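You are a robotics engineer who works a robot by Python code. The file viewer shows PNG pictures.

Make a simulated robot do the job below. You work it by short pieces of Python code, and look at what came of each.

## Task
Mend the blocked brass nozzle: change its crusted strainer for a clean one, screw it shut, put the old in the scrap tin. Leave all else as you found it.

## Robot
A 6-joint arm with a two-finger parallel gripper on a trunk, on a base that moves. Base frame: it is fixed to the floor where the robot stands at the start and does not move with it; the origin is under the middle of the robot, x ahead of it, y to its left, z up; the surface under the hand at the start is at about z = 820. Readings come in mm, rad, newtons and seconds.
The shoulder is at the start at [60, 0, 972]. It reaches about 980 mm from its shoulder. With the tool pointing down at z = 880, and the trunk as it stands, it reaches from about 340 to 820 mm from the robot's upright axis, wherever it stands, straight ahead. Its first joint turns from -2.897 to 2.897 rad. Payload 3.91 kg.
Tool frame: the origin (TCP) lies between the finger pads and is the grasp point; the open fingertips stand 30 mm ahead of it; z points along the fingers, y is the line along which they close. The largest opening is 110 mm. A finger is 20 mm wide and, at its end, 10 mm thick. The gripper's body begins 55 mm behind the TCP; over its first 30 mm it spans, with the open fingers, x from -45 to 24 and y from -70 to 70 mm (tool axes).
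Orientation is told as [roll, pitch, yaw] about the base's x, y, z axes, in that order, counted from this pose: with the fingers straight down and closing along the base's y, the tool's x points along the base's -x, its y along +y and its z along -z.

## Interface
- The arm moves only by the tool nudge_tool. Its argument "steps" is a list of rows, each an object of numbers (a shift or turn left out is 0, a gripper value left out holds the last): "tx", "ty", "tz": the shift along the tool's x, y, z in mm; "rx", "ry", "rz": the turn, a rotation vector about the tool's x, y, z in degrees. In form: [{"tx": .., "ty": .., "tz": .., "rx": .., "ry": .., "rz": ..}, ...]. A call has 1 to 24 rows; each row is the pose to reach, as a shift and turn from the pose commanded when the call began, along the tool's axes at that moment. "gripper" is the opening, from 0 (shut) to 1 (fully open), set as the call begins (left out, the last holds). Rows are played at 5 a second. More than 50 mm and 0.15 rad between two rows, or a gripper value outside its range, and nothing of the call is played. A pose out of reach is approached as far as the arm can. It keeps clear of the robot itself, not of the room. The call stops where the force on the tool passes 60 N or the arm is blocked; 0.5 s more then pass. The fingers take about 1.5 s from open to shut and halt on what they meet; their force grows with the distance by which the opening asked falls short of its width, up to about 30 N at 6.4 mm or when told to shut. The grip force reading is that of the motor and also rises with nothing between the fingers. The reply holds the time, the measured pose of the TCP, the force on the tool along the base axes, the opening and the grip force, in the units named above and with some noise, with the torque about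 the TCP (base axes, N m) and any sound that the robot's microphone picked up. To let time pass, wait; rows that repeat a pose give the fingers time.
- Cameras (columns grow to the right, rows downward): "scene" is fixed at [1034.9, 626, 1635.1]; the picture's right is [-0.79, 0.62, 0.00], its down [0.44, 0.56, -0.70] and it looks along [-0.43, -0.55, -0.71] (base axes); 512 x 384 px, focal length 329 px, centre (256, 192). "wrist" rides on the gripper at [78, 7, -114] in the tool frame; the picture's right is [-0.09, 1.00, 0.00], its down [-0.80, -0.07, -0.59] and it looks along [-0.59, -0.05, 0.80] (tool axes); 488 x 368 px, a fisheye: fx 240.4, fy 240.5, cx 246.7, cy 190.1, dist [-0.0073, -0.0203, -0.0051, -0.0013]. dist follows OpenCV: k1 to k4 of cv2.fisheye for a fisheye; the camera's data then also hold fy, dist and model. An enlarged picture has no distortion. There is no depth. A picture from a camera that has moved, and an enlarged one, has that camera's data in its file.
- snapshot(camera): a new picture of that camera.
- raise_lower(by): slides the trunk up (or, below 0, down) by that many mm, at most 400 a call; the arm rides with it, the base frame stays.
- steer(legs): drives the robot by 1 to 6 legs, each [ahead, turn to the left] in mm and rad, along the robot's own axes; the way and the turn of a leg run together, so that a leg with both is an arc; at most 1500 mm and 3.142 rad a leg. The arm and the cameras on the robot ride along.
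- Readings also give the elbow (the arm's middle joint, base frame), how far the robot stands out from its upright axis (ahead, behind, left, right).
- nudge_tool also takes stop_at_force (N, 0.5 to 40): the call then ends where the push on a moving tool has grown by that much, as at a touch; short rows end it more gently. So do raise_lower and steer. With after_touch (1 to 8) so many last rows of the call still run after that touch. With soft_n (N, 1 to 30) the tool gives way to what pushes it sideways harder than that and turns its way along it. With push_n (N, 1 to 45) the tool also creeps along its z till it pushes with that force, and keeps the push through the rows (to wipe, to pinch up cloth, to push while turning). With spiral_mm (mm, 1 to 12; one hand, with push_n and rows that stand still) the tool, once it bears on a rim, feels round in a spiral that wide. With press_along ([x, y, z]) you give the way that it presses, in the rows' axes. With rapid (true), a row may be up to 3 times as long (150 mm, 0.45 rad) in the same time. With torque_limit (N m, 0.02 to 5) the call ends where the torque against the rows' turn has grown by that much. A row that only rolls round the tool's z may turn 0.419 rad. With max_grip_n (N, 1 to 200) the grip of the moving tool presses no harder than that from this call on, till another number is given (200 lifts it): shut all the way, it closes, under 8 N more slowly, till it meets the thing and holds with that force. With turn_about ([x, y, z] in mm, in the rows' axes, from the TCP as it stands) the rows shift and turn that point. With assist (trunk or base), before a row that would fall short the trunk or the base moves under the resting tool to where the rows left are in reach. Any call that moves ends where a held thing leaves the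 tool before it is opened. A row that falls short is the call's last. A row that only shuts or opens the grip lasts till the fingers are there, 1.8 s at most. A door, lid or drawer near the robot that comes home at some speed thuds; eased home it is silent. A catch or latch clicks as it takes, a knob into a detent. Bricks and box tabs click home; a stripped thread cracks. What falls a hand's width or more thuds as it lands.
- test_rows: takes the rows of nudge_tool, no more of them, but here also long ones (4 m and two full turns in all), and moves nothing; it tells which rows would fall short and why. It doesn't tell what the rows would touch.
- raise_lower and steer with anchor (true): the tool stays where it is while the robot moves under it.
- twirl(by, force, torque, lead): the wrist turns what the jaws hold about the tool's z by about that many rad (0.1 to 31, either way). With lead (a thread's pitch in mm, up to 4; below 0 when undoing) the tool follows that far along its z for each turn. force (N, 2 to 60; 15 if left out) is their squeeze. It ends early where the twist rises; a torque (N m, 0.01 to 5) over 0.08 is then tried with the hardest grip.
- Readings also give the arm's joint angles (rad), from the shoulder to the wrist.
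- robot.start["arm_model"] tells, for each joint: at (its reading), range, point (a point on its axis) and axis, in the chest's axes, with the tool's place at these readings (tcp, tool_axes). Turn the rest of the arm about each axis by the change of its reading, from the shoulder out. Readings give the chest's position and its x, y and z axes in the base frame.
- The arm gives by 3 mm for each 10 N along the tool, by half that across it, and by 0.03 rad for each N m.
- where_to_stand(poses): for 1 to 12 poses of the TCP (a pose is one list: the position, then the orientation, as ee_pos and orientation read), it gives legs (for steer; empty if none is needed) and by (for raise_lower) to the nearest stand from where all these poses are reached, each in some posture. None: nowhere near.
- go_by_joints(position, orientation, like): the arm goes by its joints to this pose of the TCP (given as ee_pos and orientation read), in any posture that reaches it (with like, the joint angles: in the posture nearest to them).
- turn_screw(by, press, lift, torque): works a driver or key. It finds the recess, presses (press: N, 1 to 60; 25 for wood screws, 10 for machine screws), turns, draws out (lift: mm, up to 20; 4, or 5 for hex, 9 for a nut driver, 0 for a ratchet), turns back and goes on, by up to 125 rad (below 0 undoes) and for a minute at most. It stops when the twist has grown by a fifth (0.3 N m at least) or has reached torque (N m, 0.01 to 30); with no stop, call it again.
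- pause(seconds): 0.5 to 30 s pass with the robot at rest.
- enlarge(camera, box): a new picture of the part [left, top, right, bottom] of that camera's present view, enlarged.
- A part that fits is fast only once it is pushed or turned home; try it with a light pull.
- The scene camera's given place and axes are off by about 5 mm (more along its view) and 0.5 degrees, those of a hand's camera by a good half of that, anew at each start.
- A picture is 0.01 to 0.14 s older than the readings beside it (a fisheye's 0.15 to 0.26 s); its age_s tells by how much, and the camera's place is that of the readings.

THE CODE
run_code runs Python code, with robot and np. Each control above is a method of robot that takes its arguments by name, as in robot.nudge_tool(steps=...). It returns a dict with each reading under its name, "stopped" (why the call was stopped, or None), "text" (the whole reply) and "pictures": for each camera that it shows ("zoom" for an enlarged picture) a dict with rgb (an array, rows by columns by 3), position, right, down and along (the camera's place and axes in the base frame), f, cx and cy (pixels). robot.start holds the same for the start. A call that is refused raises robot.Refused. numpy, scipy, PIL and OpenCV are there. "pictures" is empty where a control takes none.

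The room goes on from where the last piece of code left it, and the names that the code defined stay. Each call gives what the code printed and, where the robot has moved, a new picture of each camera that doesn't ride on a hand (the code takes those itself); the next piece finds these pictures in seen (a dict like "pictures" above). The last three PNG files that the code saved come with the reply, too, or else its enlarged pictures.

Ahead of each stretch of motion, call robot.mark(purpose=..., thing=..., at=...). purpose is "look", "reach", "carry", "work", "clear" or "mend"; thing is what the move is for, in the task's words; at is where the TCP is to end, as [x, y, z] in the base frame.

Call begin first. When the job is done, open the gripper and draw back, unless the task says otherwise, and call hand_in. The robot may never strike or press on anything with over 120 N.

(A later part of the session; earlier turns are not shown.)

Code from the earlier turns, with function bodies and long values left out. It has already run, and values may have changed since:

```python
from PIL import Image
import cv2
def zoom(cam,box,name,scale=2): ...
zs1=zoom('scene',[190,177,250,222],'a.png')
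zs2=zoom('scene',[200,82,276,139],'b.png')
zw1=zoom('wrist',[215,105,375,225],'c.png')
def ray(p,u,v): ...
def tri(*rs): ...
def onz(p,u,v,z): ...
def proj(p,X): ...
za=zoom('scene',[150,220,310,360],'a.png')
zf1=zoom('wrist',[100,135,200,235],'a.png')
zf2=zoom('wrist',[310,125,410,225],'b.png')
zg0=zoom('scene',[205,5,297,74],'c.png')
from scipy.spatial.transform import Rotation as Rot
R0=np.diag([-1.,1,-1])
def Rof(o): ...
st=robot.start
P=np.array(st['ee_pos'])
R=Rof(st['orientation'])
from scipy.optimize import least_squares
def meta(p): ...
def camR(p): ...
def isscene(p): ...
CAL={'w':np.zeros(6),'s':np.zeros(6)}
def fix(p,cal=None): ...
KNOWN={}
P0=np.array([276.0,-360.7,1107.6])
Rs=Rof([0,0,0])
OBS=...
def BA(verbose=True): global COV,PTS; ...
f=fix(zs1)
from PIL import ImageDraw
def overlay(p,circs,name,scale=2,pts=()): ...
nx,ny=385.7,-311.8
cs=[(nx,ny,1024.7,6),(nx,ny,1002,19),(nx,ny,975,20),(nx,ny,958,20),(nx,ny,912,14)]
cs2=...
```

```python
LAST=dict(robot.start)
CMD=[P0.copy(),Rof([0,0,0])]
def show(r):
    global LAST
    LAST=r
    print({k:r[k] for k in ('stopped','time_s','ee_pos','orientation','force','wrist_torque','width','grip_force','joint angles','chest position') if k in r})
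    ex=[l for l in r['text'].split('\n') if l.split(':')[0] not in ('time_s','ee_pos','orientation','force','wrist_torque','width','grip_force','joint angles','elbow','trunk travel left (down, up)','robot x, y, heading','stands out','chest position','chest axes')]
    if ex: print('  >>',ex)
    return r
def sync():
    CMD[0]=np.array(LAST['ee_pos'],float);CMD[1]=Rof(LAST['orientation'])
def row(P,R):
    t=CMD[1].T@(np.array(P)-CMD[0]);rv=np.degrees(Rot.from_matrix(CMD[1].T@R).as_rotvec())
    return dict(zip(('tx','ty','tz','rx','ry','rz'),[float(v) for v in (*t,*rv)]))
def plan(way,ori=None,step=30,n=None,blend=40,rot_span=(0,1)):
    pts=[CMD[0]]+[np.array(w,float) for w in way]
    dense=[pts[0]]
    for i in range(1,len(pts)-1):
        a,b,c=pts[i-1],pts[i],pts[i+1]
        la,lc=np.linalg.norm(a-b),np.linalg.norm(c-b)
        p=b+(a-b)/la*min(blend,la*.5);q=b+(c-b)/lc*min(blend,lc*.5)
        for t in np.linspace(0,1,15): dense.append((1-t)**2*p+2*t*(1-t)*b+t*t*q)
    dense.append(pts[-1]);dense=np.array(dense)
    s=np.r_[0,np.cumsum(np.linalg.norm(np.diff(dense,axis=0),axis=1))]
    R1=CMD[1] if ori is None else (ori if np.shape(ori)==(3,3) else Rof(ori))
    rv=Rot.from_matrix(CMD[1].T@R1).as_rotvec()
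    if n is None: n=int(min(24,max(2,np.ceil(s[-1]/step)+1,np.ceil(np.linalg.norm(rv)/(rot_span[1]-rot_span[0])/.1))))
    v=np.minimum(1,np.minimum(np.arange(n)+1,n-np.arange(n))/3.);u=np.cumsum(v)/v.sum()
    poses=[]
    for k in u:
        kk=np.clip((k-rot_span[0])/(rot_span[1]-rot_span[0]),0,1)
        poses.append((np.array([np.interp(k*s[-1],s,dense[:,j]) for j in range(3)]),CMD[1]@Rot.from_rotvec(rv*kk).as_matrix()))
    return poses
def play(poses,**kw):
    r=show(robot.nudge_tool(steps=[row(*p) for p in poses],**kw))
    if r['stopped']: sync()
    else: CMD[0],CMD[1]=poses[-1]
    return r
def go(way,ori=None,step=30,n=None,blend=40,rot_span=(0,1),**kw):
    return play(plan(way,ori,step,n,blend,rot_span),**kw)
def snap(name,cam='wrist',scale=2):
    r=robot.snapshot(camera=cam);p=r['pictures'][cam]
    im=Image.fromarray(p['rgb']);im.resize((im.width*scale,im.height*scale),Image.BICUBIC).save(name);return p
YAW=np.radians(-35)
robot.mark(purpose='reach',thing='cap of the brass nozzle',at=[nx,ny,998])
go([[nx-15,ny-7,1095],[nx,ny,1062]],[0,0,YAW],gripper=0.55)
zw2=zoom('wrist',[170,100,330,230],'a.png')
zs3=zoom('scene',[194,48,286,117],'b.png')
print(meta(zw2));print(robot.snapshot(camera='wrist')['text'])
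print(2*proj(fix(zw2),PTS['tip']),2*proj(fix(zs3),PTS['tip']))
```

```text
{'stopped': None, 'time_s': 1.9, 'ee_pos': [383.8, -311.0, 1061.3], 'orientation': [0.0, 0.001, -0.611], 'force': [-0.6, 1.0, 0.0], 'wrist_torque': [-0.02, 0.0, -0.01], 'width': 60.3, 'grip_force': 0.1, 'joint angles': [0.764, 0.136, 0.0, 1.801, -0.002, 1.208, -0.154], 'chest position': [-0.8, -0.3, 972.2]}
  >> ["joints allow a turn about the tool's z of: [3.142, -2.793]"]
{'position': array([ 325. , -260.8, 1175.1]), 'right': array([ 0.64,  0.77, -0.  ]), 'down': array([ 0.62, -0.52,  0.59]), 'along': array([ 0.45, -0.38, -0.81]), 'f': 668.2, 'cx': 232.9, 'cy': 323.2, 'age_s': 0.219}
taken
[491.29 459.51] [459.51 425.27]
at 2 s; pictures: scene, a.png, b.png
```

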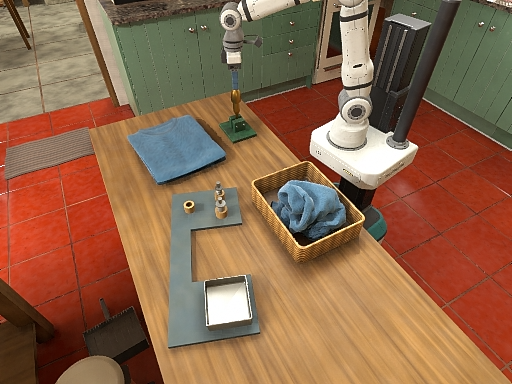

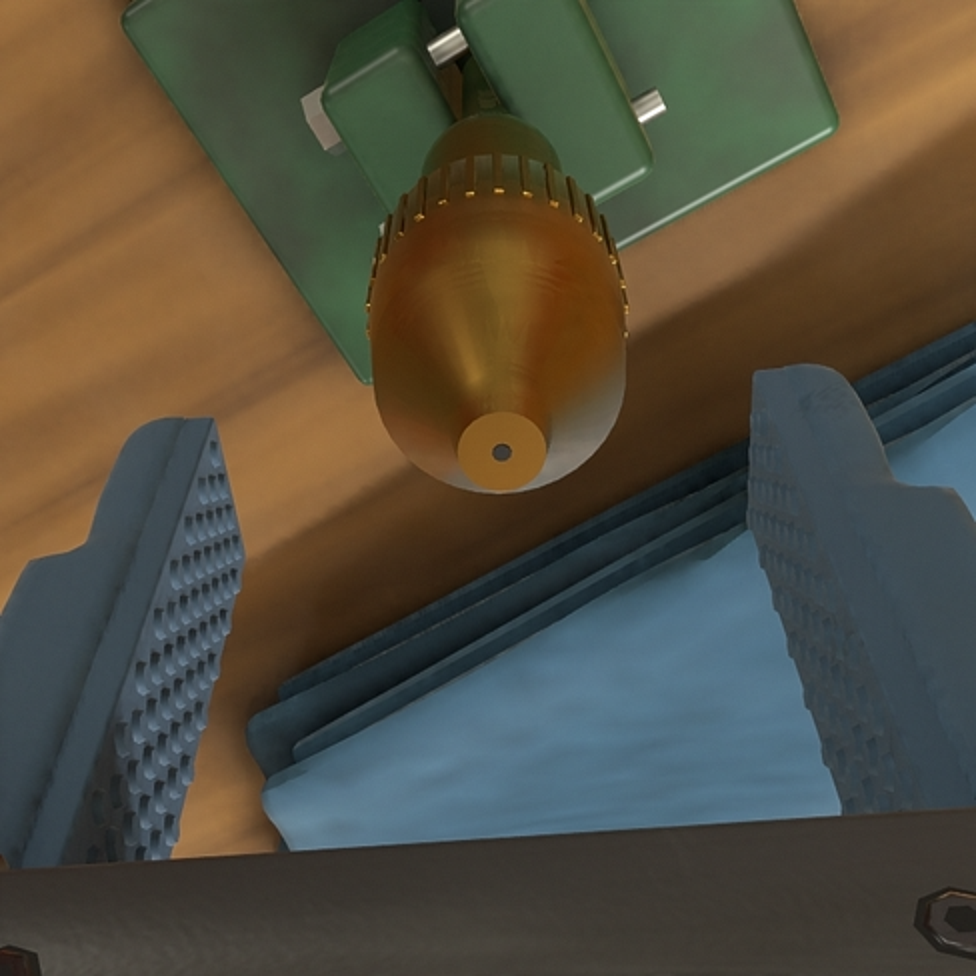

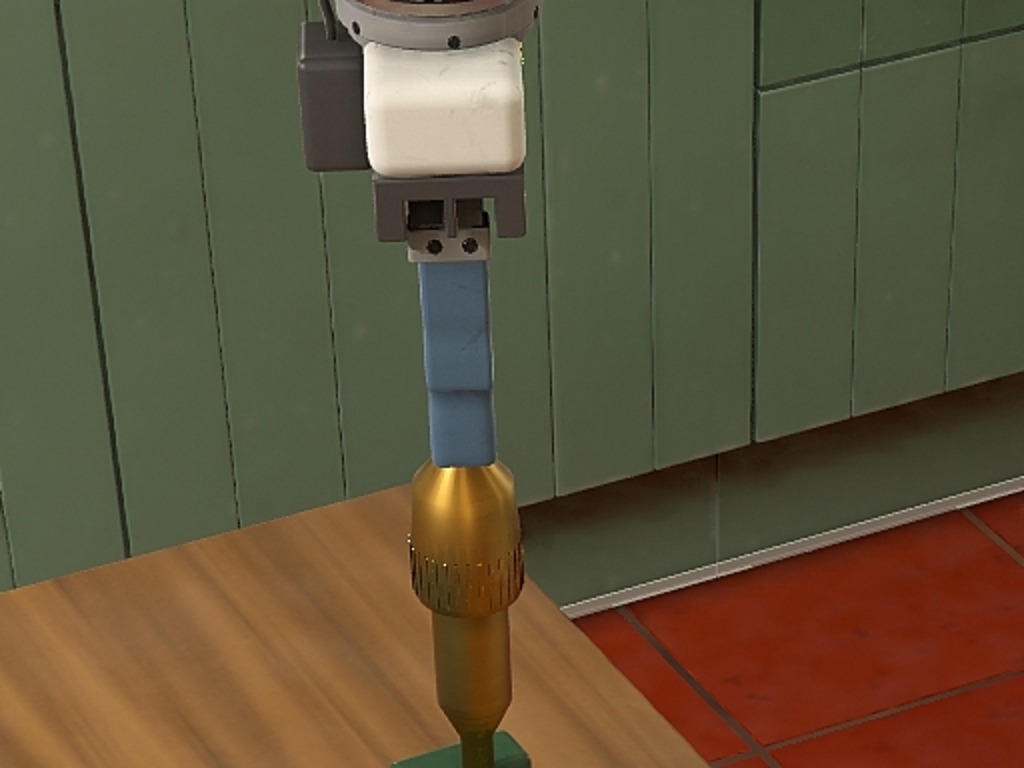

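```python
Rmount=Rof([0,0,0]).T@camR(zw1); Rm2=Rof([0,0,YAW]).T@camR(zw2)
print(np.round(Rmount,4).tolist(),np.round(Rm2,4).tolist())
print(Rof(robot.start['orientation']).T@(zw1['position']-robot.start['ee_pos']),Rof(LAST['orientation']).T@(zw2['position']-LAST['ee_pos']))
OBS+=[('tip',meta(zw2),502,452,1.5),('b2',meta(zw2),660,100,3),('vc2',meta(zw2),366,383,5),('vc3',meta(zw2),835,127,4)]
OBS=[o for o in OBS if o[0]!='vc3']
BA()
q=fix(zw2)
Pn=np.array(LAST['ee_pos']);Rn=Rof([0,0,YAW])
for (x,y),uv in [((-10,-30.2),(245,558)),((10,-30.2),(214,418)),((-10,30.2),(747,520)),((10,30.2),(753,371))]:
    print(2*proj(q,Pn+Rn@[x,y,30])-uv)
for x in(-10,10): print(2*proj(fix(zs3),Pn+Rn@[x,35,30]))
```

```text
[[-0.0885, -0.8018, -0.591], [0.9961, -0.0709, -0.053], [0.0006, -0.5934, 0.8049]] [[-0.0871, -0.8027, -0.5899], [0.9962, -0.0681, -0.0544], [0.0035, -0.5924, 0.8056]]
[  76.68    6.91 -115.06] [  77.07    7.38 -113.72]
cost 11.27421915431332 n 23
w [-3.02 -1.46  5.57  0.34  0.15 -0.04] [0.6  0.53 0.52 0.17 0.17 0.16]
s [ 1.23  6.   -2.73 -0.3   0.32  0.39] [4.18 4.2  6.69 0.19 0.19 0.17]
b1 [ 375.93 -273.45  867.74] [0.83 0.82 1.48] [[0.7, 0.2], [-0.5, 0.6]]
b2 [ 407.59 -279.35  867.77] [0.71 0.71 1.52] [[-1.0, -0.7], [-2.0, 0.3], [2.5, -3.6]]
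fa [ 285.88 -415.79 1077.57] [0.29 0.24 0.4 ] [[0.4, 0.2], [0.0, -0.1]]
fb [ 266.63 -415.79 1077.77] [0.28 0.24 0.41] [[0.3, -1.3], [0.4, -1.1]]
fc [ 285.61 -305.5  1077.43] [0.32 0.25 0.43] [[-0.8, 1.0]]
fd [ 266.19 -305.67 1077.77] [0.31 0.25 0.45] [[-0.2, -0.5]]
tip [ 386.28 -310.7  1023.67] [0.37 0.29 0.69] [[-0.1, 1.3], [2.2, -0.5], [-1.1, 1.2]]
vc1 [ 343.67 -235.2   832.56] [1.23 1.29 2.03] [[0.2, 0.0], [-0.1, 0.1]]
vc2 [ 426.31 -385.89  832.69] [1.07 1.3  2.18] [[-0.9, -0.2], [0.7, 0.1], [-0.8, -0.8]]
[2.01 3.33]
[ 1.19 -5.08]
[-3.16  5.63]
[-2.55  0.31]
[435.82 455.75]
[496.6  453.82]
at 2 s; pictures: none, as the robot has not moved
```

```python
nx,ny=386.2,-310.8
CMD[0]=np.array([384.6,-311.3,1061.5])
go([[nx,ny,1035],[nx,ny,997]],step=16)
zw3=zoom('wrist',[160,120,340,260],'a.png')
zs4=zoom('scene',[194,58,286,127],'b.png')
def tcp_from_cam(p):
    Rt=camR(p)@camR(dict(right=Rmount[:,0],down=Rmount[:,1],along=Rmount[:,2])).T
    return p['position']-Rt@np.array([77.0,7.0,-114.4]),Rot.from_matrix(Rt@R0).as_euler('xyz')*1000
print(tcp_from_cam(zw2),tcp_from_cam(zw3))
```

```text
{'stopped': None, 'time_s': 3.5, 'ee_pos': [386.0, -312.2, 997.1], 'orientation': [-0.002, 0.002, -0.609], 'force': [-0.4, -0.7, 0.0], 'wrist_torque': [-0.01, -0.02, 0.03], 'width': 60.3, 'grip_force': 0.0, 'joint angles': [0.761, 0.194, 0.0, 1.908, -0.002, 1.044, -0.152], 'chest position': [-0.8, -0.2, 972.2]}
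  >> ["joints allow a turn about the tool's z of: [3.142, -2.793]"]
(array([ 383.81, -310.78, 1060.61]), array([  -2.77,    1.43, -609.46])) (array([ 384.92, -310.62,  997.19]), array([  -1.38,    1.5 , -609.05]))
at 4 s; pictures: scene, a.png, b.png
```

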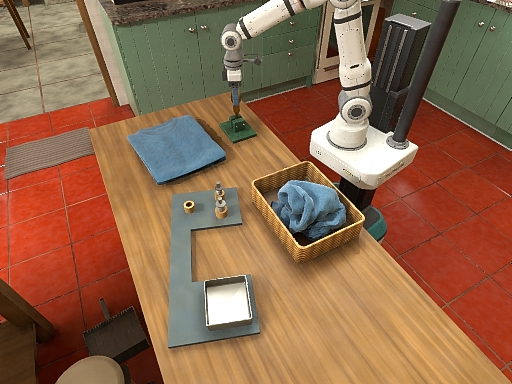

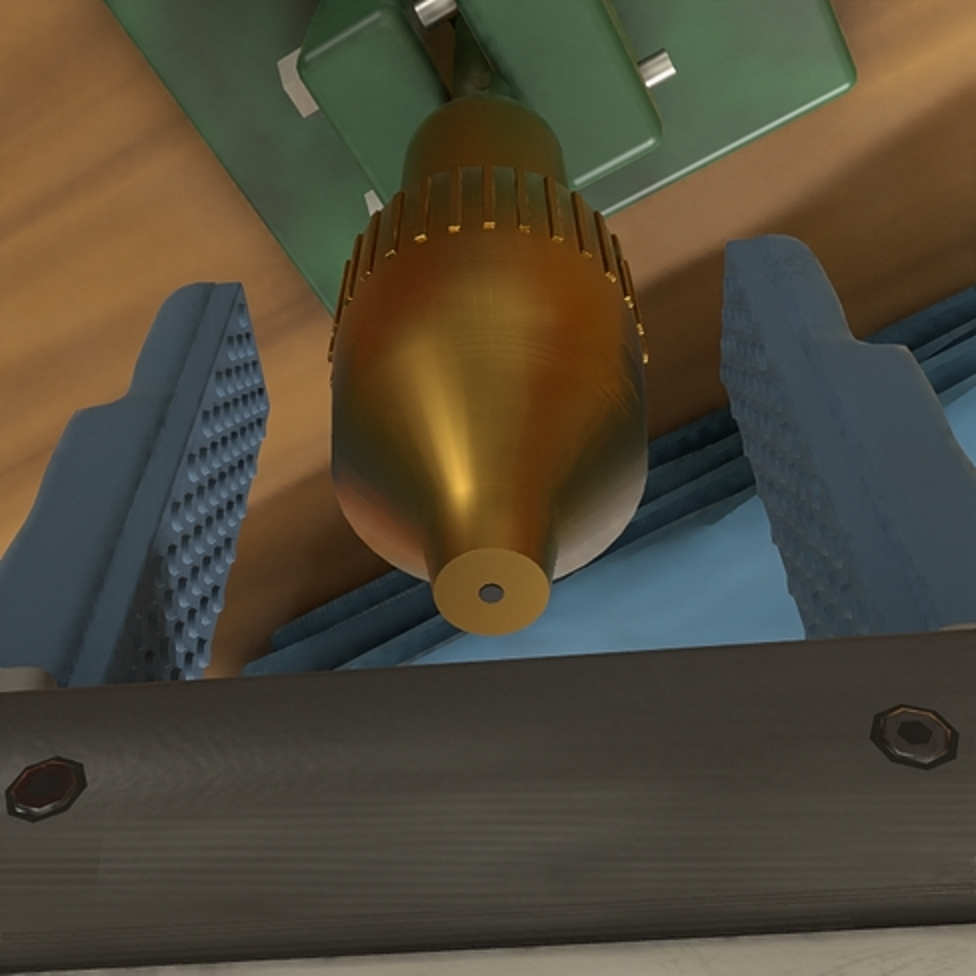

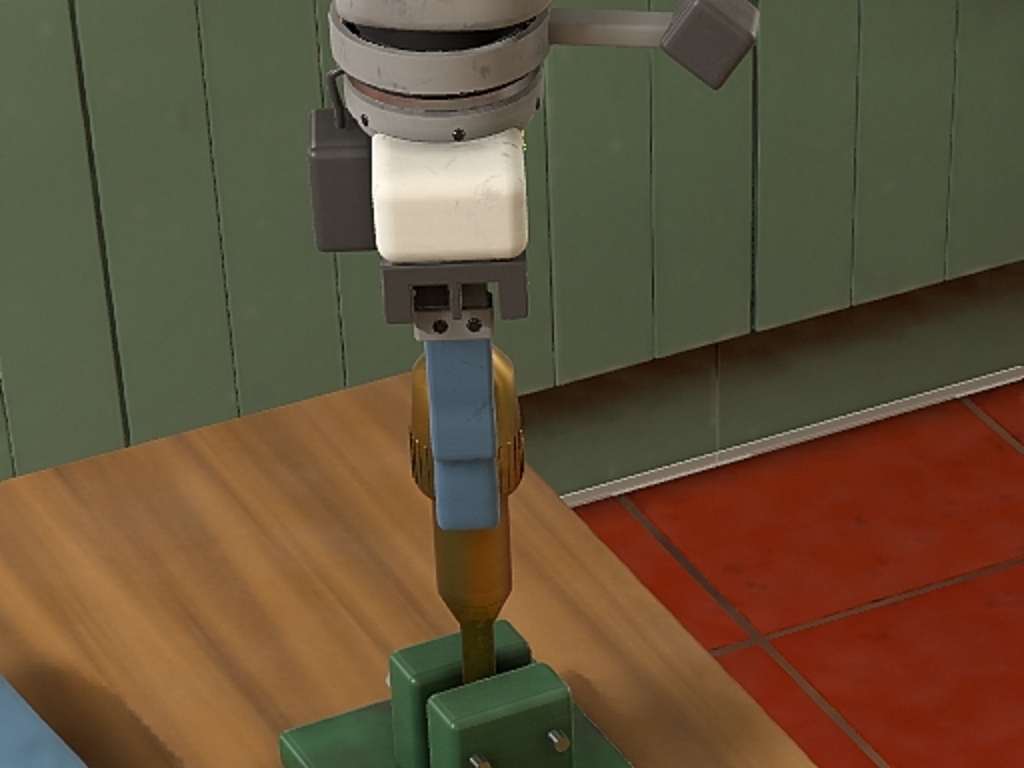

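```python
AM=robot.start['arm_model']
def fk(r):
    q=np.array(r['joint angles'])-np.array(AM['at']);P=np.array(AM['tcp'],float);R=np.array(AM['tool_axes'],float).T
    for i in range(6,-1,-1):
        a=np.array(AM['axis'][i],float)
        if not a.any(): continue
        M=Rot.from_rotvec(a/np.linalg.norm(a)*q[i]).as_matrix();c=np.array(AM['point'][i]);P=c+M@(P-c);R=M@R
    C=np.array(r['chest axes']).T
    return np.array(r['chest position'])+C@P,C@R
print(fk(robot.start)[0],fk(LAST)[0])
robot.mark(purpose='work',thing='cap of the brass nozzle',at=[nx,ny,1003])
r=show(robot.twirl(by=-6.28,force=30,torque=1.5,lead=-3));print(fk(r)[0])
zw4=zoom('wrist',[160,120,340,260],'a.png')
zs5=zoom('scene',[194,68,286,137],'b.png')
```

```text
[ 275.2 -360.9 1107.7] [ 385.89 -311.81  997.67]
{'stopped': None, 'time_s': 22.5, 'ee_pos': [387.5, -311.2, 1000.3], 'orientation': [0.001, 0.007, -0.61], 'force': [0.2, 0.1, 0.9], 'wrist_torque': [-0.02, -0.01, 0.01], 'width': 57.4, 'grip_force': 0.1, 'joint angles': [0.763, 0.19, 0.0, 1.902, -0.002, 1.054, -0.15], 'chest position': [-0.8, -0.2, 972.3]}
  >> ['mean force: [-0.28, 0.35, -1.09]', 'fingers rolled: -6.283', 'strokes: 4']
[ 385.26 -312.46 1001.62]
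at 23 s; pictures: scene, a.png, b.png
```

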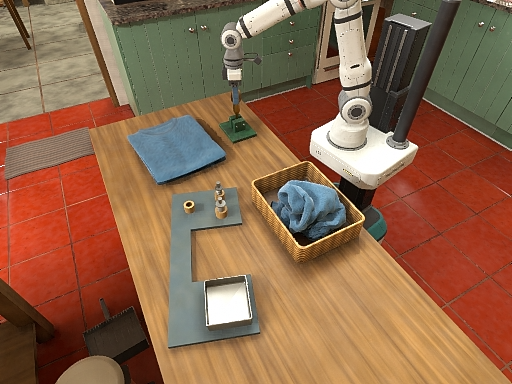

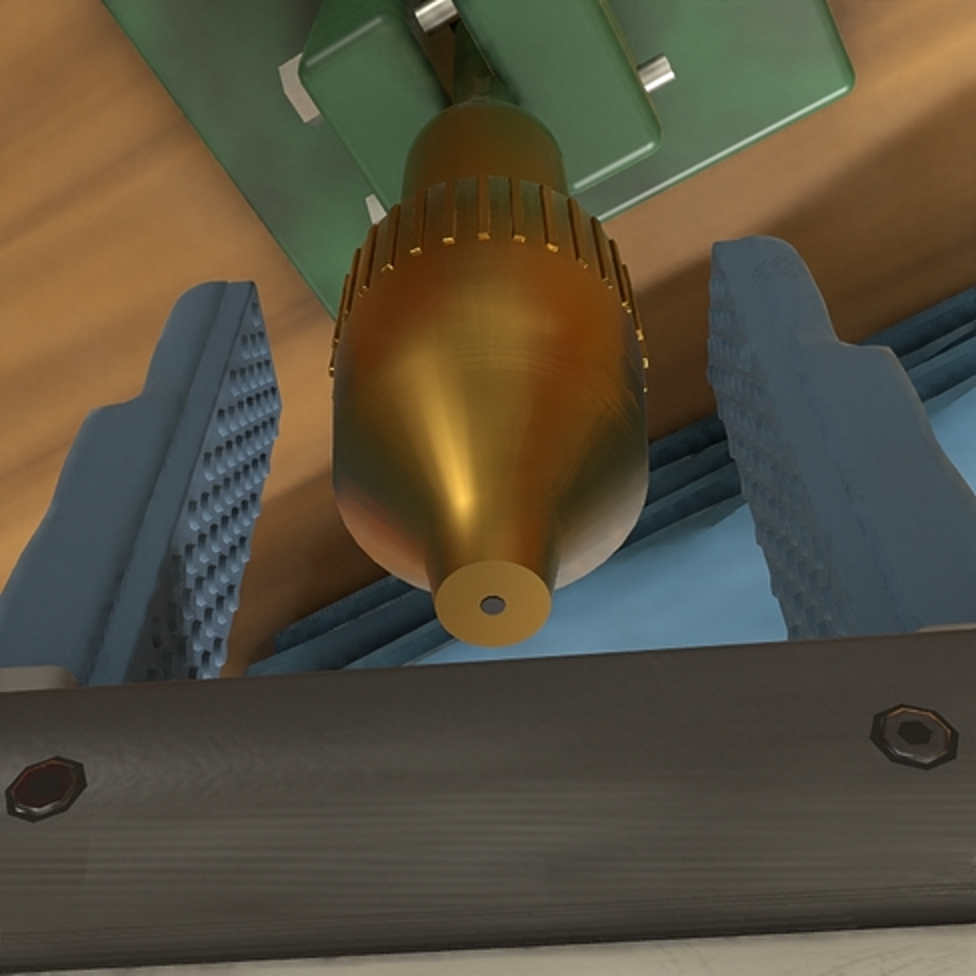

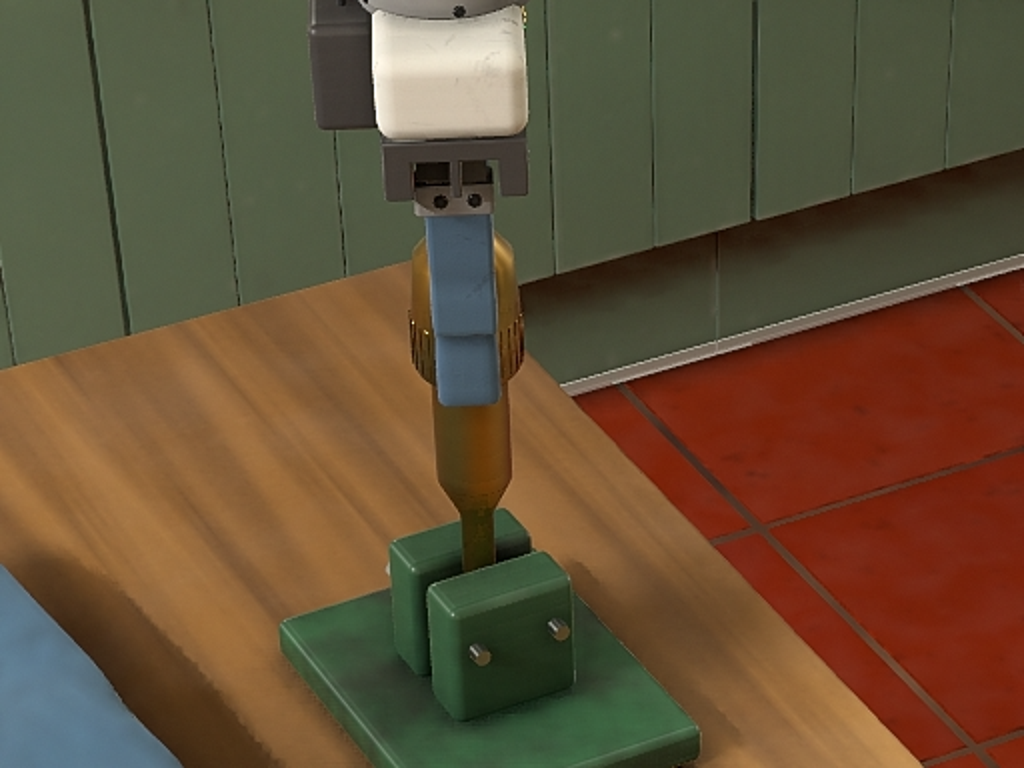

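```python
def side(p,C,w=30,z0=940,z1=1040,s=8):
    """rectify on the upright plane through C that faces the camera"""
    q=fix(p);d=np.array(C[:2])-q['position'][:2];d/=np.linalg.norm(d);e=np.array([d[1],-d[0]])
    a,z=np.meshgrid((np.arange(2*w*s)+.5)/s-w,z1-(np.arange(int((z1-z0)*s))+.5)/s)
    X=np.stack([C[0]+a*e[0],C[1]+a*e[1],z],-1)-q['position'];zz=X@q['along']
    u=q['cx']+q['f']*(X@q['right'])/zz-.5;v=q['cy']+q['f']*(X@q['down'])/zz-.5
    return cv2.remap(p['rgb'],u.astype('f4'),v.astype('f4'),cv2.INTER_CUBIC)
def sides(ps,C,name,w=30,z0=940,z1=1040,s=8):
    ims=[]
    for p in ps:
        im=Image.fromarray(side(p,C,w,z0,z1,s));d=ImageDraw.Draw(im)
        for z in range(int(z0),int(z1),10):
            y=(z1-z)*s;d.line([0,y,25,y],fill=(0,255,255));d.text((27,y-5),str(z),fill=(0,255,255));d.line([w*s-2,y,w*s+2,y],fill=(0,255,255));d.line([w*s,y-8,w*s,y+8],fill=(0,255,255))
        ims.append(np.array(im))
    Image.fromarray(np.hstack(ims)).save(name)
sides([zs2,zs4,zs5],[nx,ny],'a.png')
```

```text
at 23 s; pictures: a.png
```

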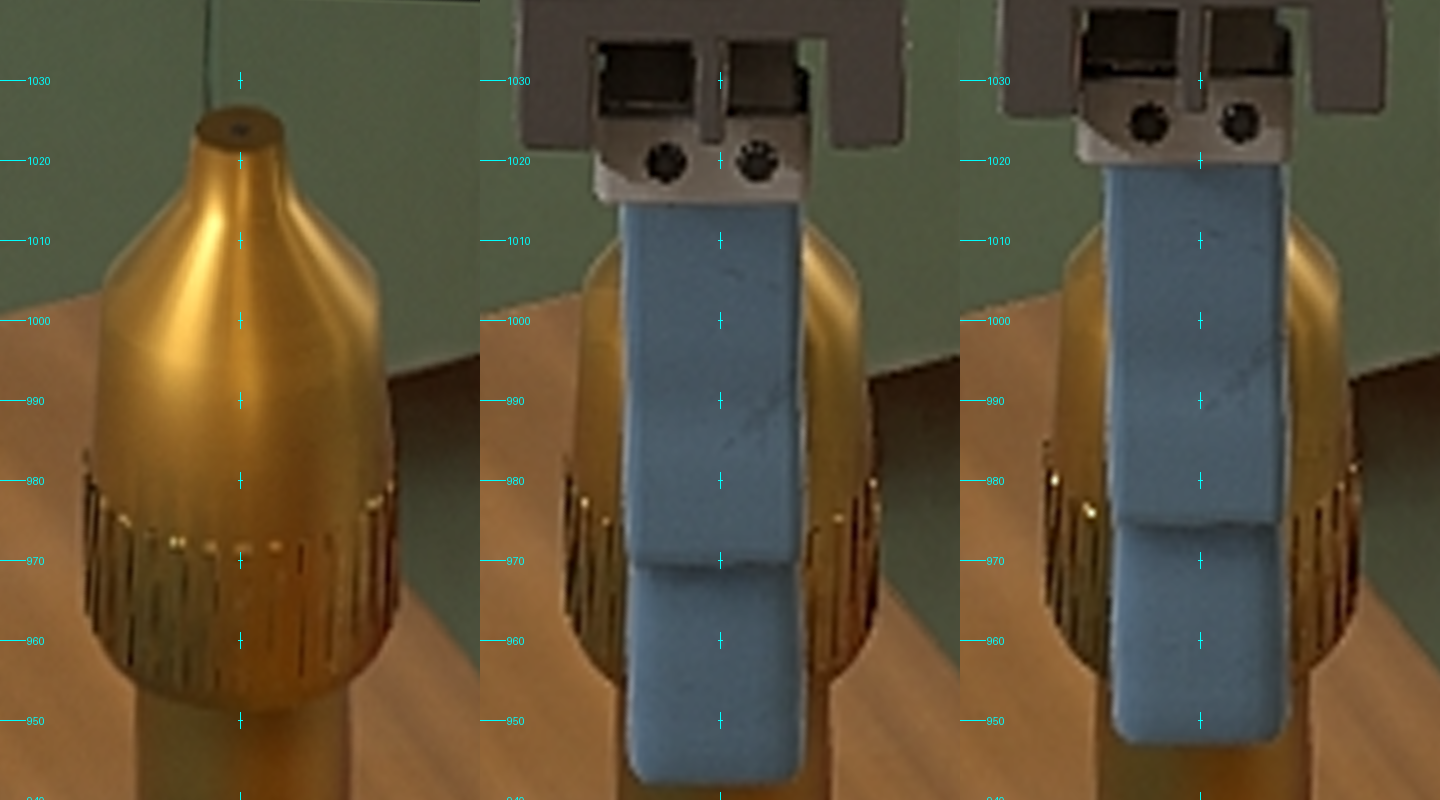

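```python
zw5=zoom('wrist',[160,120,340,260],'b.png')
zs6=zoom('scene',[200,82,276,139],'c.png')
sides([zs2,zs5,zs6],[nx,ny],'a.png')
print(tcp_from_cam(zw4),tcp_from_cam(zw5))
```

```text
(array([ 384.97, -310.34,  999.64]), array([   1.21,    1.97, -610.54])) (array([ 384.97, -310.34,  999.64]), array([   1.21,    1.97, -610.54]))
at 23 s; pictures: b.png, c.png, a.png
```

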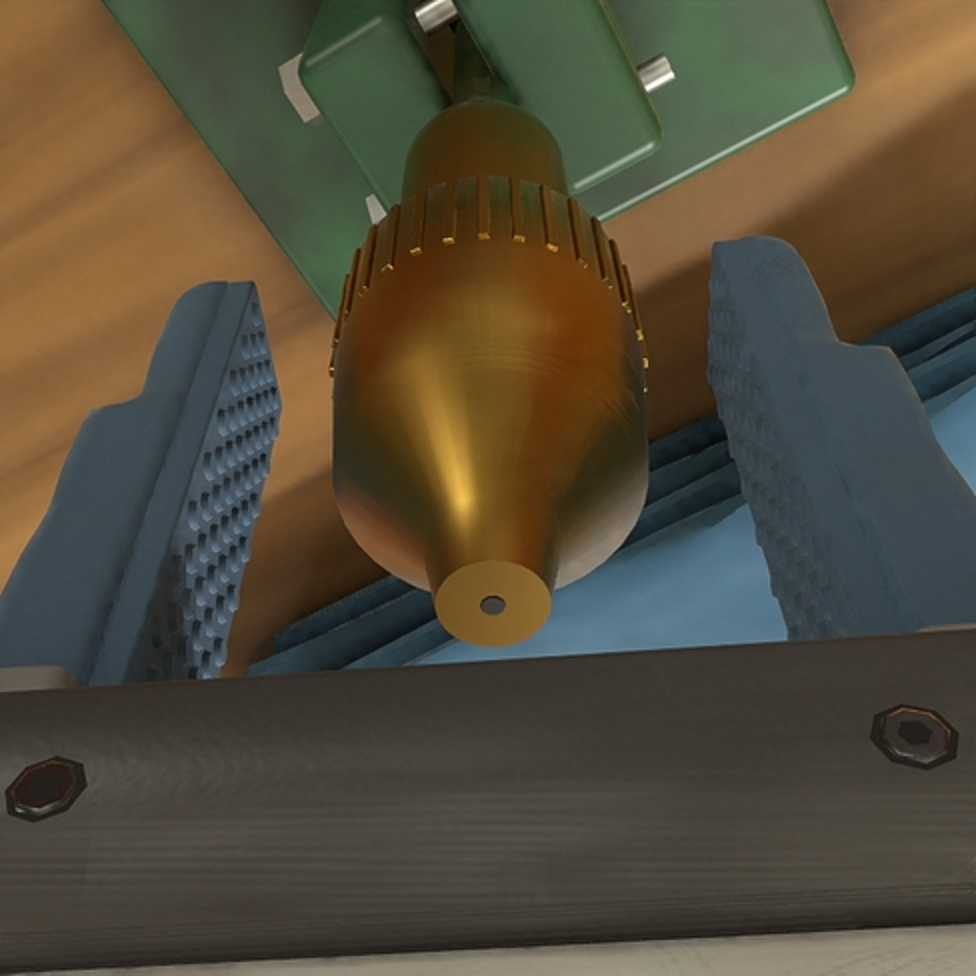

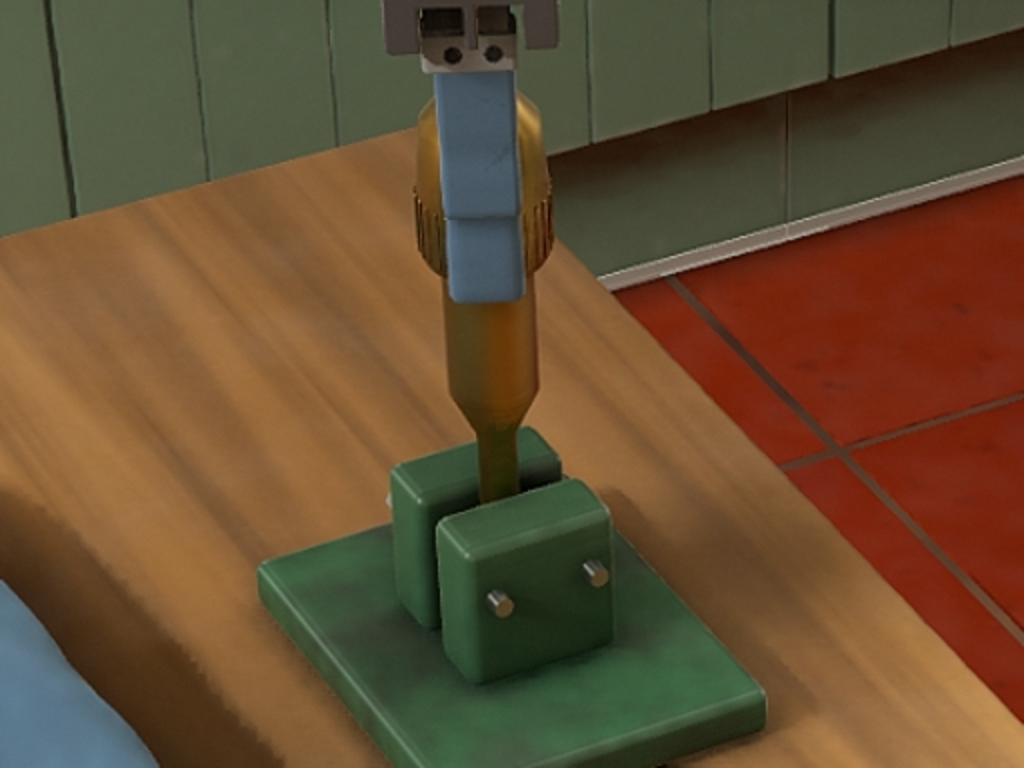

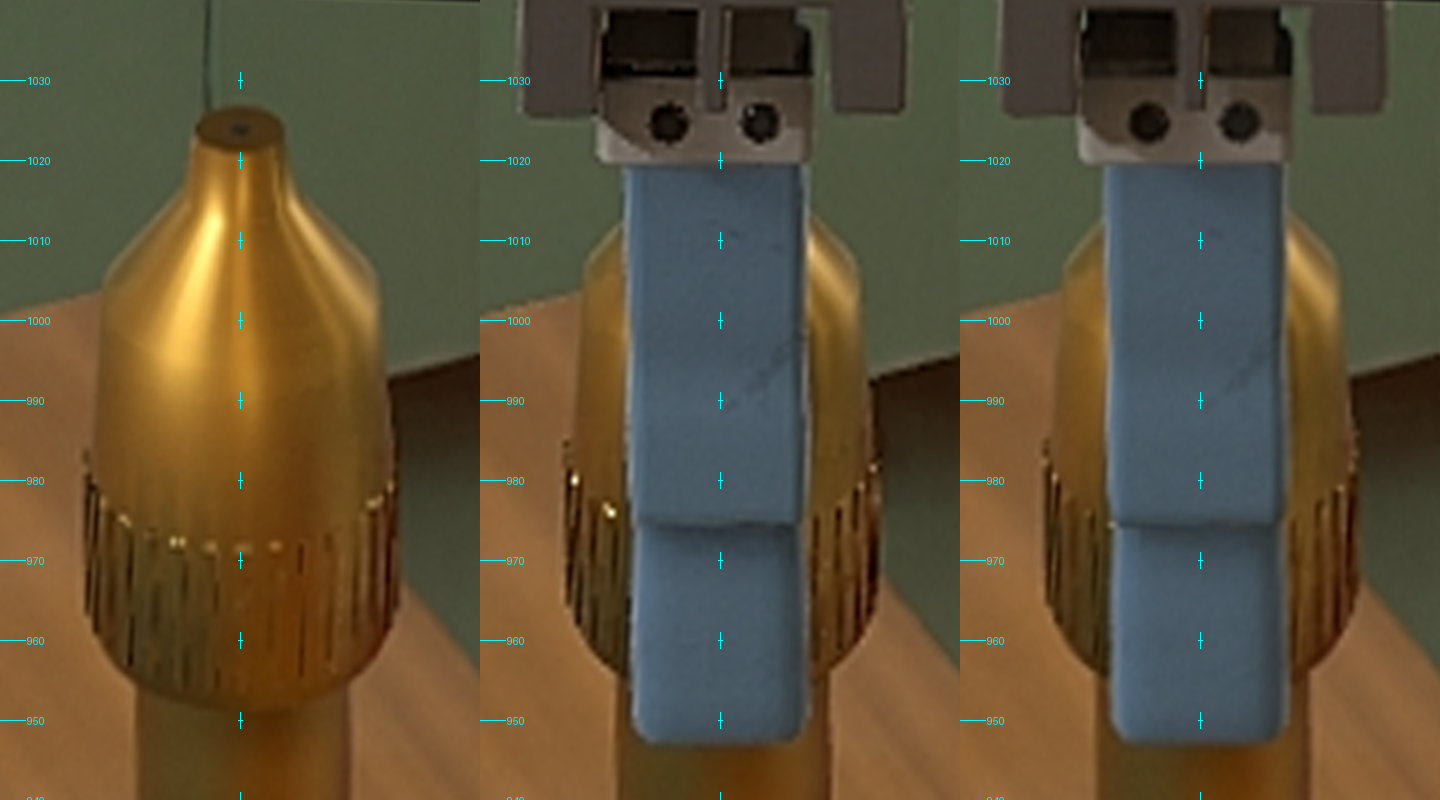

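```python
def shift(a,b,box):
    x0,y0,x1,y1=box
    A=cv2.cvtColor(a,cv2.COLOR_RGB2GRAY).astype('f4');B=cv2.cvtColor(b,cv2.COLOR_RGB2GRAY).astype('f4')
    W=np.array([[1,0,x0],[0,1,y0]],'f4')
    cc,W=cv2.findTransformECC(A[y0:y1,x0:x1],B,W,cv2.MOTION_TRANSLATION,(3,100,1e-6),None,3)
    return np.round(W[:,2]-[x0,y0],2),round(cc,3)
A=side(zs2,[nx,ny]);B=side(zs6,[nx,ny])
for b in [(90,200,140,330),(335,200,400,330),(70,600,145,690),(335,600,410,690)]:
    s,c=shift(A,B,b);print(s/8,c)
for b in [(130,15,170,70),(310,15,345,55),(400,20,440,60),(290,55,340,100),(210,265,285,322),(380,360,488,390),(430,140,488,175)]:
    print(b,shift(zw3['rgb'],zw4['rgb'],b))
for z in (zw3,zw4): print([2*proj(fix(z),PTS[k]) for k in('tip','b2')],z['f'],z['cx'],z['cy'],z['age_s'])
```

```text
[-0.28 -1.08] 0.933
[ 0.04 -1.35] 0.996
[ 0.25 -1.12] 0.972
[ 0.25 -1.86] 0.939
(130, 15, 170, 70) (array([0.67, 2.65]), 0.997)
(310, 15, 345, 55) (array([-0.42,  2.17]), 0.993)
(400, 20, 440, 60) (array([-0.85,  1.68]), 0.996)
(290, 55, 340, 100) (array([-0.4 ,  1.87]), 0.99)
(210, 265, 285, 322) (array([0.49, 5.35]), 0.947)
(380, 360, 488, 390) (array([0.01, 0.02]), 0.997)
(430, 140, 488, 175) (array([-4.25,  2.44]), 0.9)
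[array([503.99, 628.12]), array([677.3 ,  72.48])] 600.1 233.8 244.0 0.219
[array([501.34, 611.5 ]), array([672.42,  69.45])] 600.1 233.8 244.0 0.222
at 23 s; pictures: none, as the robot has not moved
```

```python
import time
OBS=[o for o in OBS if not np.allclose(o[1]['position'],zw2['position'])]
BA(False);print(PTS['tip']);nx,ny=385.7,-311.8
robot.mark(purpose='work',thing='cap of the brass nozzle',at=[nx,ny,1008])
r=show(robot.twirl(by=-25,force=25,torque=1.0,lead=-1.5));print(fk(r)[0])
time.sleep(.5)
zw6=zoom('wrist',[160,120,340,260],'b.png')
zs7=zoom('scene',[200,72,276,129],'c.png')
sides([zs2,zs6,zs7],[nx,ny],'a.png')
```

```text
[ 385.73 -311.75 1024.69]
{'stopped': 'it has come off its thread and is still held', 'time_s': 68.2, 'ee_pos': [386.8, -313.4, 1010.4], 'orientation': [0.004, 0.013, 1.839], 'force': [0.3, -0.6, -1.1], 'wrist_torque': [0.0, 0.0, 0.0], 'width': 36.3, 'grip_force': 23.6, 'joint angles': [0.759, 0.175, 0.0, 1.894, -0.009, 1.065, -2.595], 'chest position': [-0.8, -0.3, 972.2]}
  >> ['fingers rolled: -21.293', 'strokes: 8', 'stopped: it has come off its thread and is still held']
[ 385.66 -312.22 1010.99]
at 68 s; pictures: scene, b.png, c.png, a.png
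```

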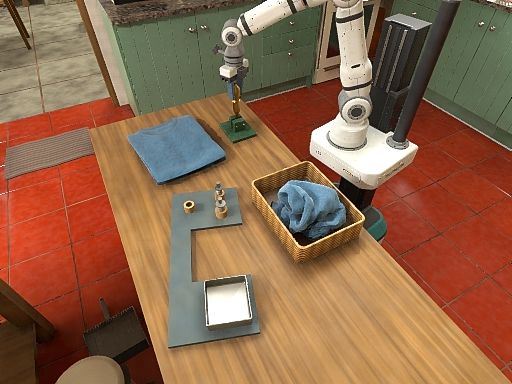

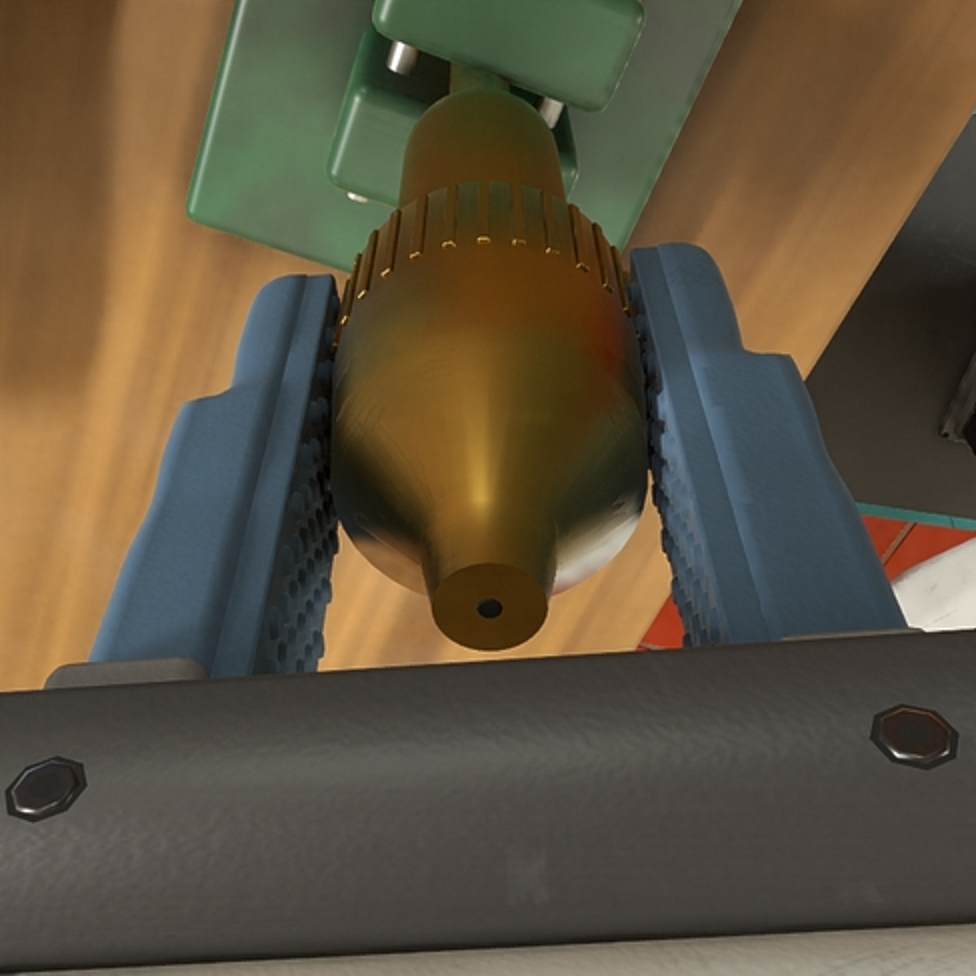

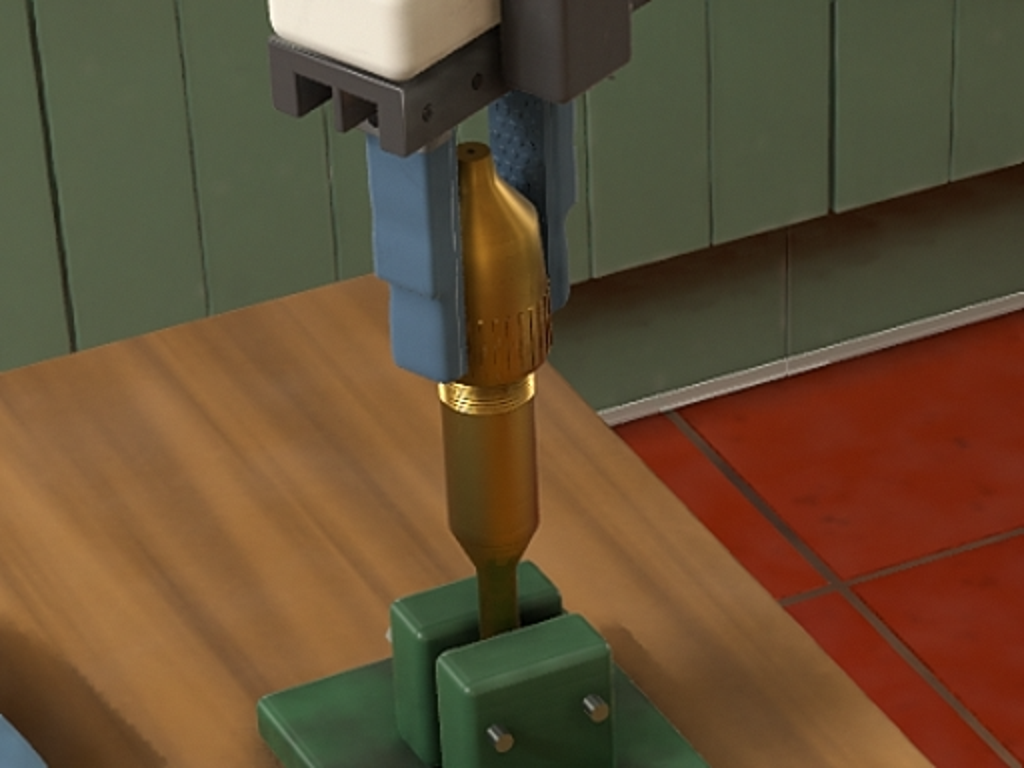

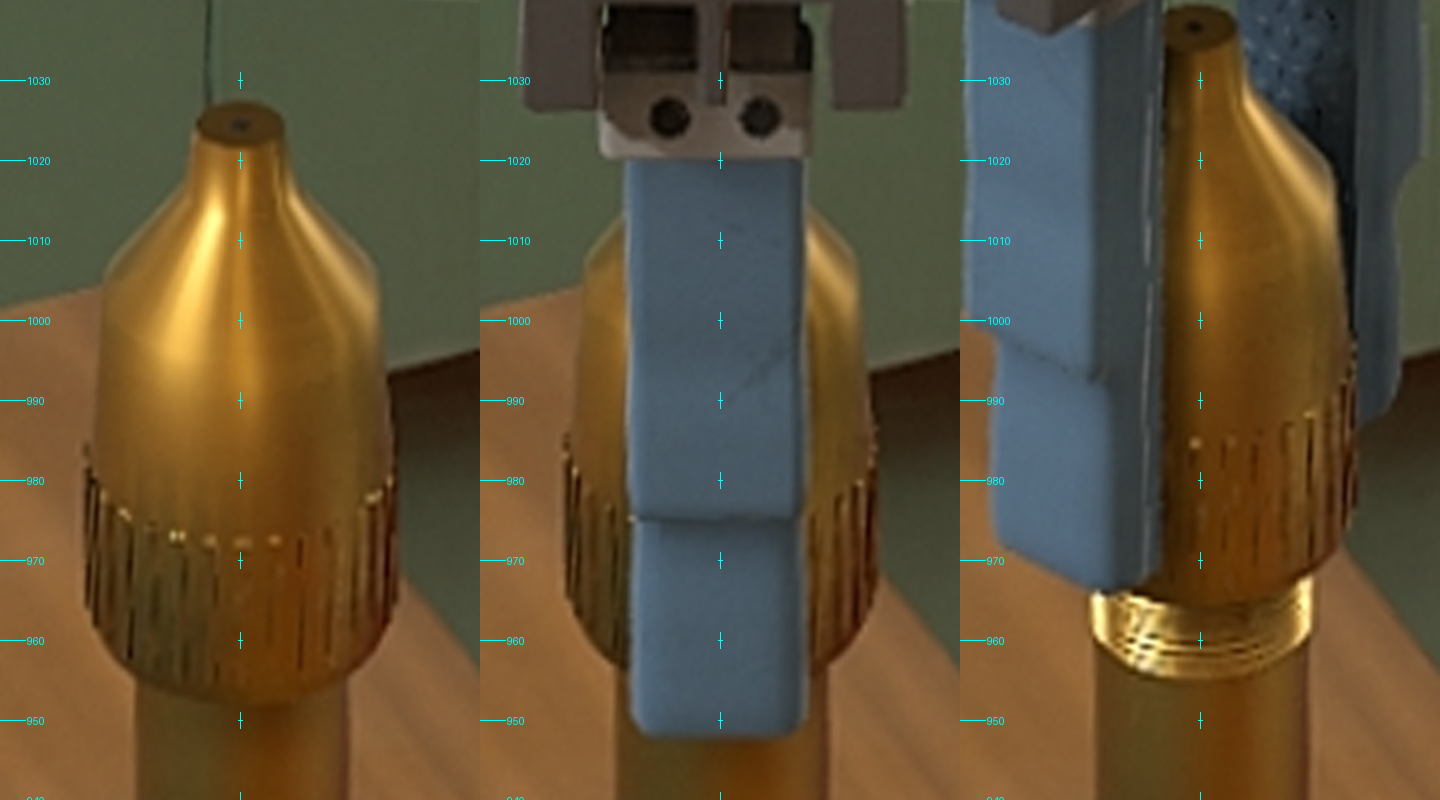

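```python
def est(r=None):
    r=r or LAST;P,R=fk(r)
    o=Rot.from_matrix(R@R0).as_euler('xyz')
    return P,R,o
P,R,o=est();print(P,o*1000,tcp_from_cam(zw6))
zt=zoom('scene',[180,80,340,200],'a.png')
overlay(zt,[(435,-150,820,20),(435,-150,820,60)],'a.png')
```

```text
[ 385.66 -312.22 1010.99] [   2.98   10.4  1840.37] (array([ 386.35, -312.29, 1010.82]), array([   2.8 ,   10.01, 1838.9 ]))
at 68 s; pictures: a.png
```

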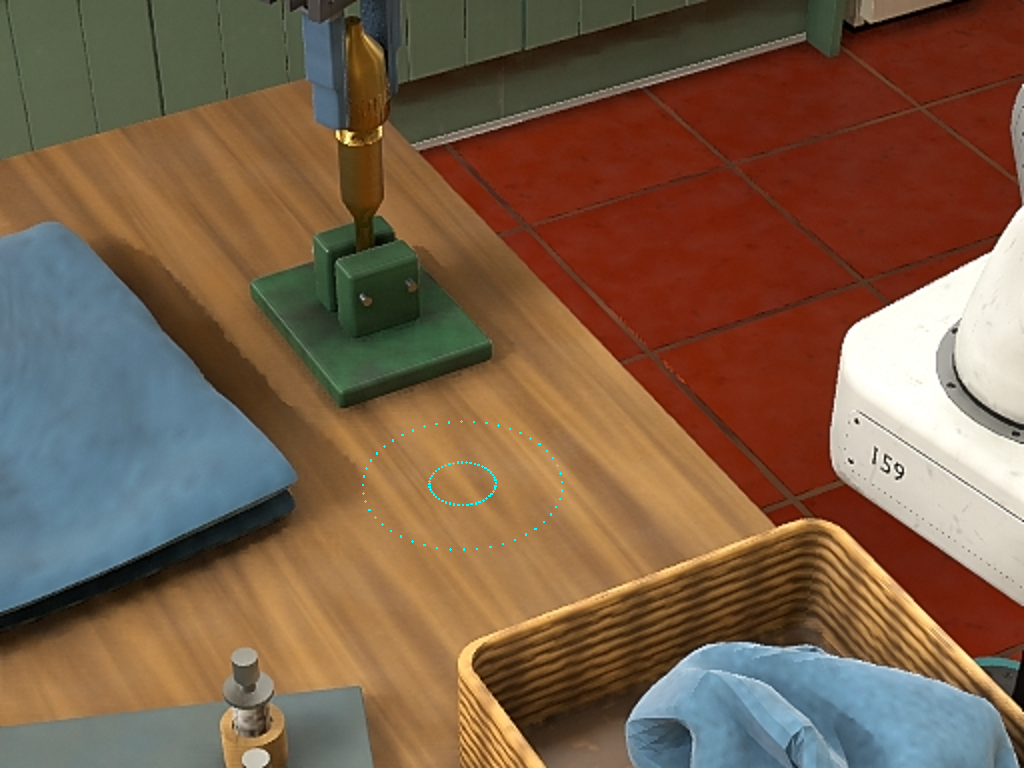

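```python
CMD[0]=np.array([386.0,-312.3,1010.8]);CMD[1]=Rof([.003,.010,1.8395])
CAP=np.array([440.,-145])
robot.mark(purpose='carry',thing='cap of the brass nozzle',at=[440,-145,855])
ps=plan([[385.8,-312,1085],[430,-175,1050],[440,-145,940],[440,-145,866]],[0,0,.3],n=20,blend=35,rot_span=(.08,.95))
print(robot.test_rows(steps=[row(*p) for p in ps])['text'])
r=play(ps)
if not r['stopped']:
    r=go([[440,-145,850]],n=8,stop_at_force=3)
time.sleep(.5);print(est()[0],est()[2])
zs8=zoom('scene',[207,85,267,130],'a.png')
zs9=zoom('scene',[210,115,290,175],'b.png')
zw7=zoom('wrist',[160,120,340,260],'c.png')
```

```text
every row is in reach
{'stopped': None, 'time_s': 72.6, 'ee_pos': [439.7, -146.4, 865.3], 'orientation': [-0.004, 0.001, 0.3], 'force': [0.0, -0.1, -1.0], 'wrist_torque': [-0.01, 0.0, -0.02], 'width': 36.3, 'grip_force': 29.4, 'joint angles': [0.365, 0.297, 0.0, 2.197, -0.005, 0.644, -0.66], 'chest position': [-0.8, -0.3, 972.2]}
  >> ["joints allow a turn about the tool's z of: [3.665, -2.269]"]
{'stopped': "stopped in row 6: the force on the tool changed by as much as was asked; the commanded pose now lies on the row's line, as far along as the tool got", 'time_s': 74.4, 'ee_pos': [440.7, -145.7, 855.9], 'orientation': [-0.006, 0.002, 0.3], 'force': [0.0, 0.7, 0.5], 'wrist_torque': [-0.02, 0.04, 0.04], 'width': 36.3, 'grip_force': 29.6, 'joint angles': [0.361, 0.318, 0.0, 2.201, -0.007, 0.621, -0.654], 'chest position': [-0.8, -0.2, 972.2]}
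  >> ["joints allow a turn about the tool's z of: [3.665, -2.269]", "stopped in row 6: the force on the tool changed by as much as was asked; the commanded pose now lies on the row's line, as far along as the tool got"]
[ 440.37 -145.    856.86] [-0.   0.   0.3]
at 74 s; pictures: scene, a.png, b.png, c.png
```

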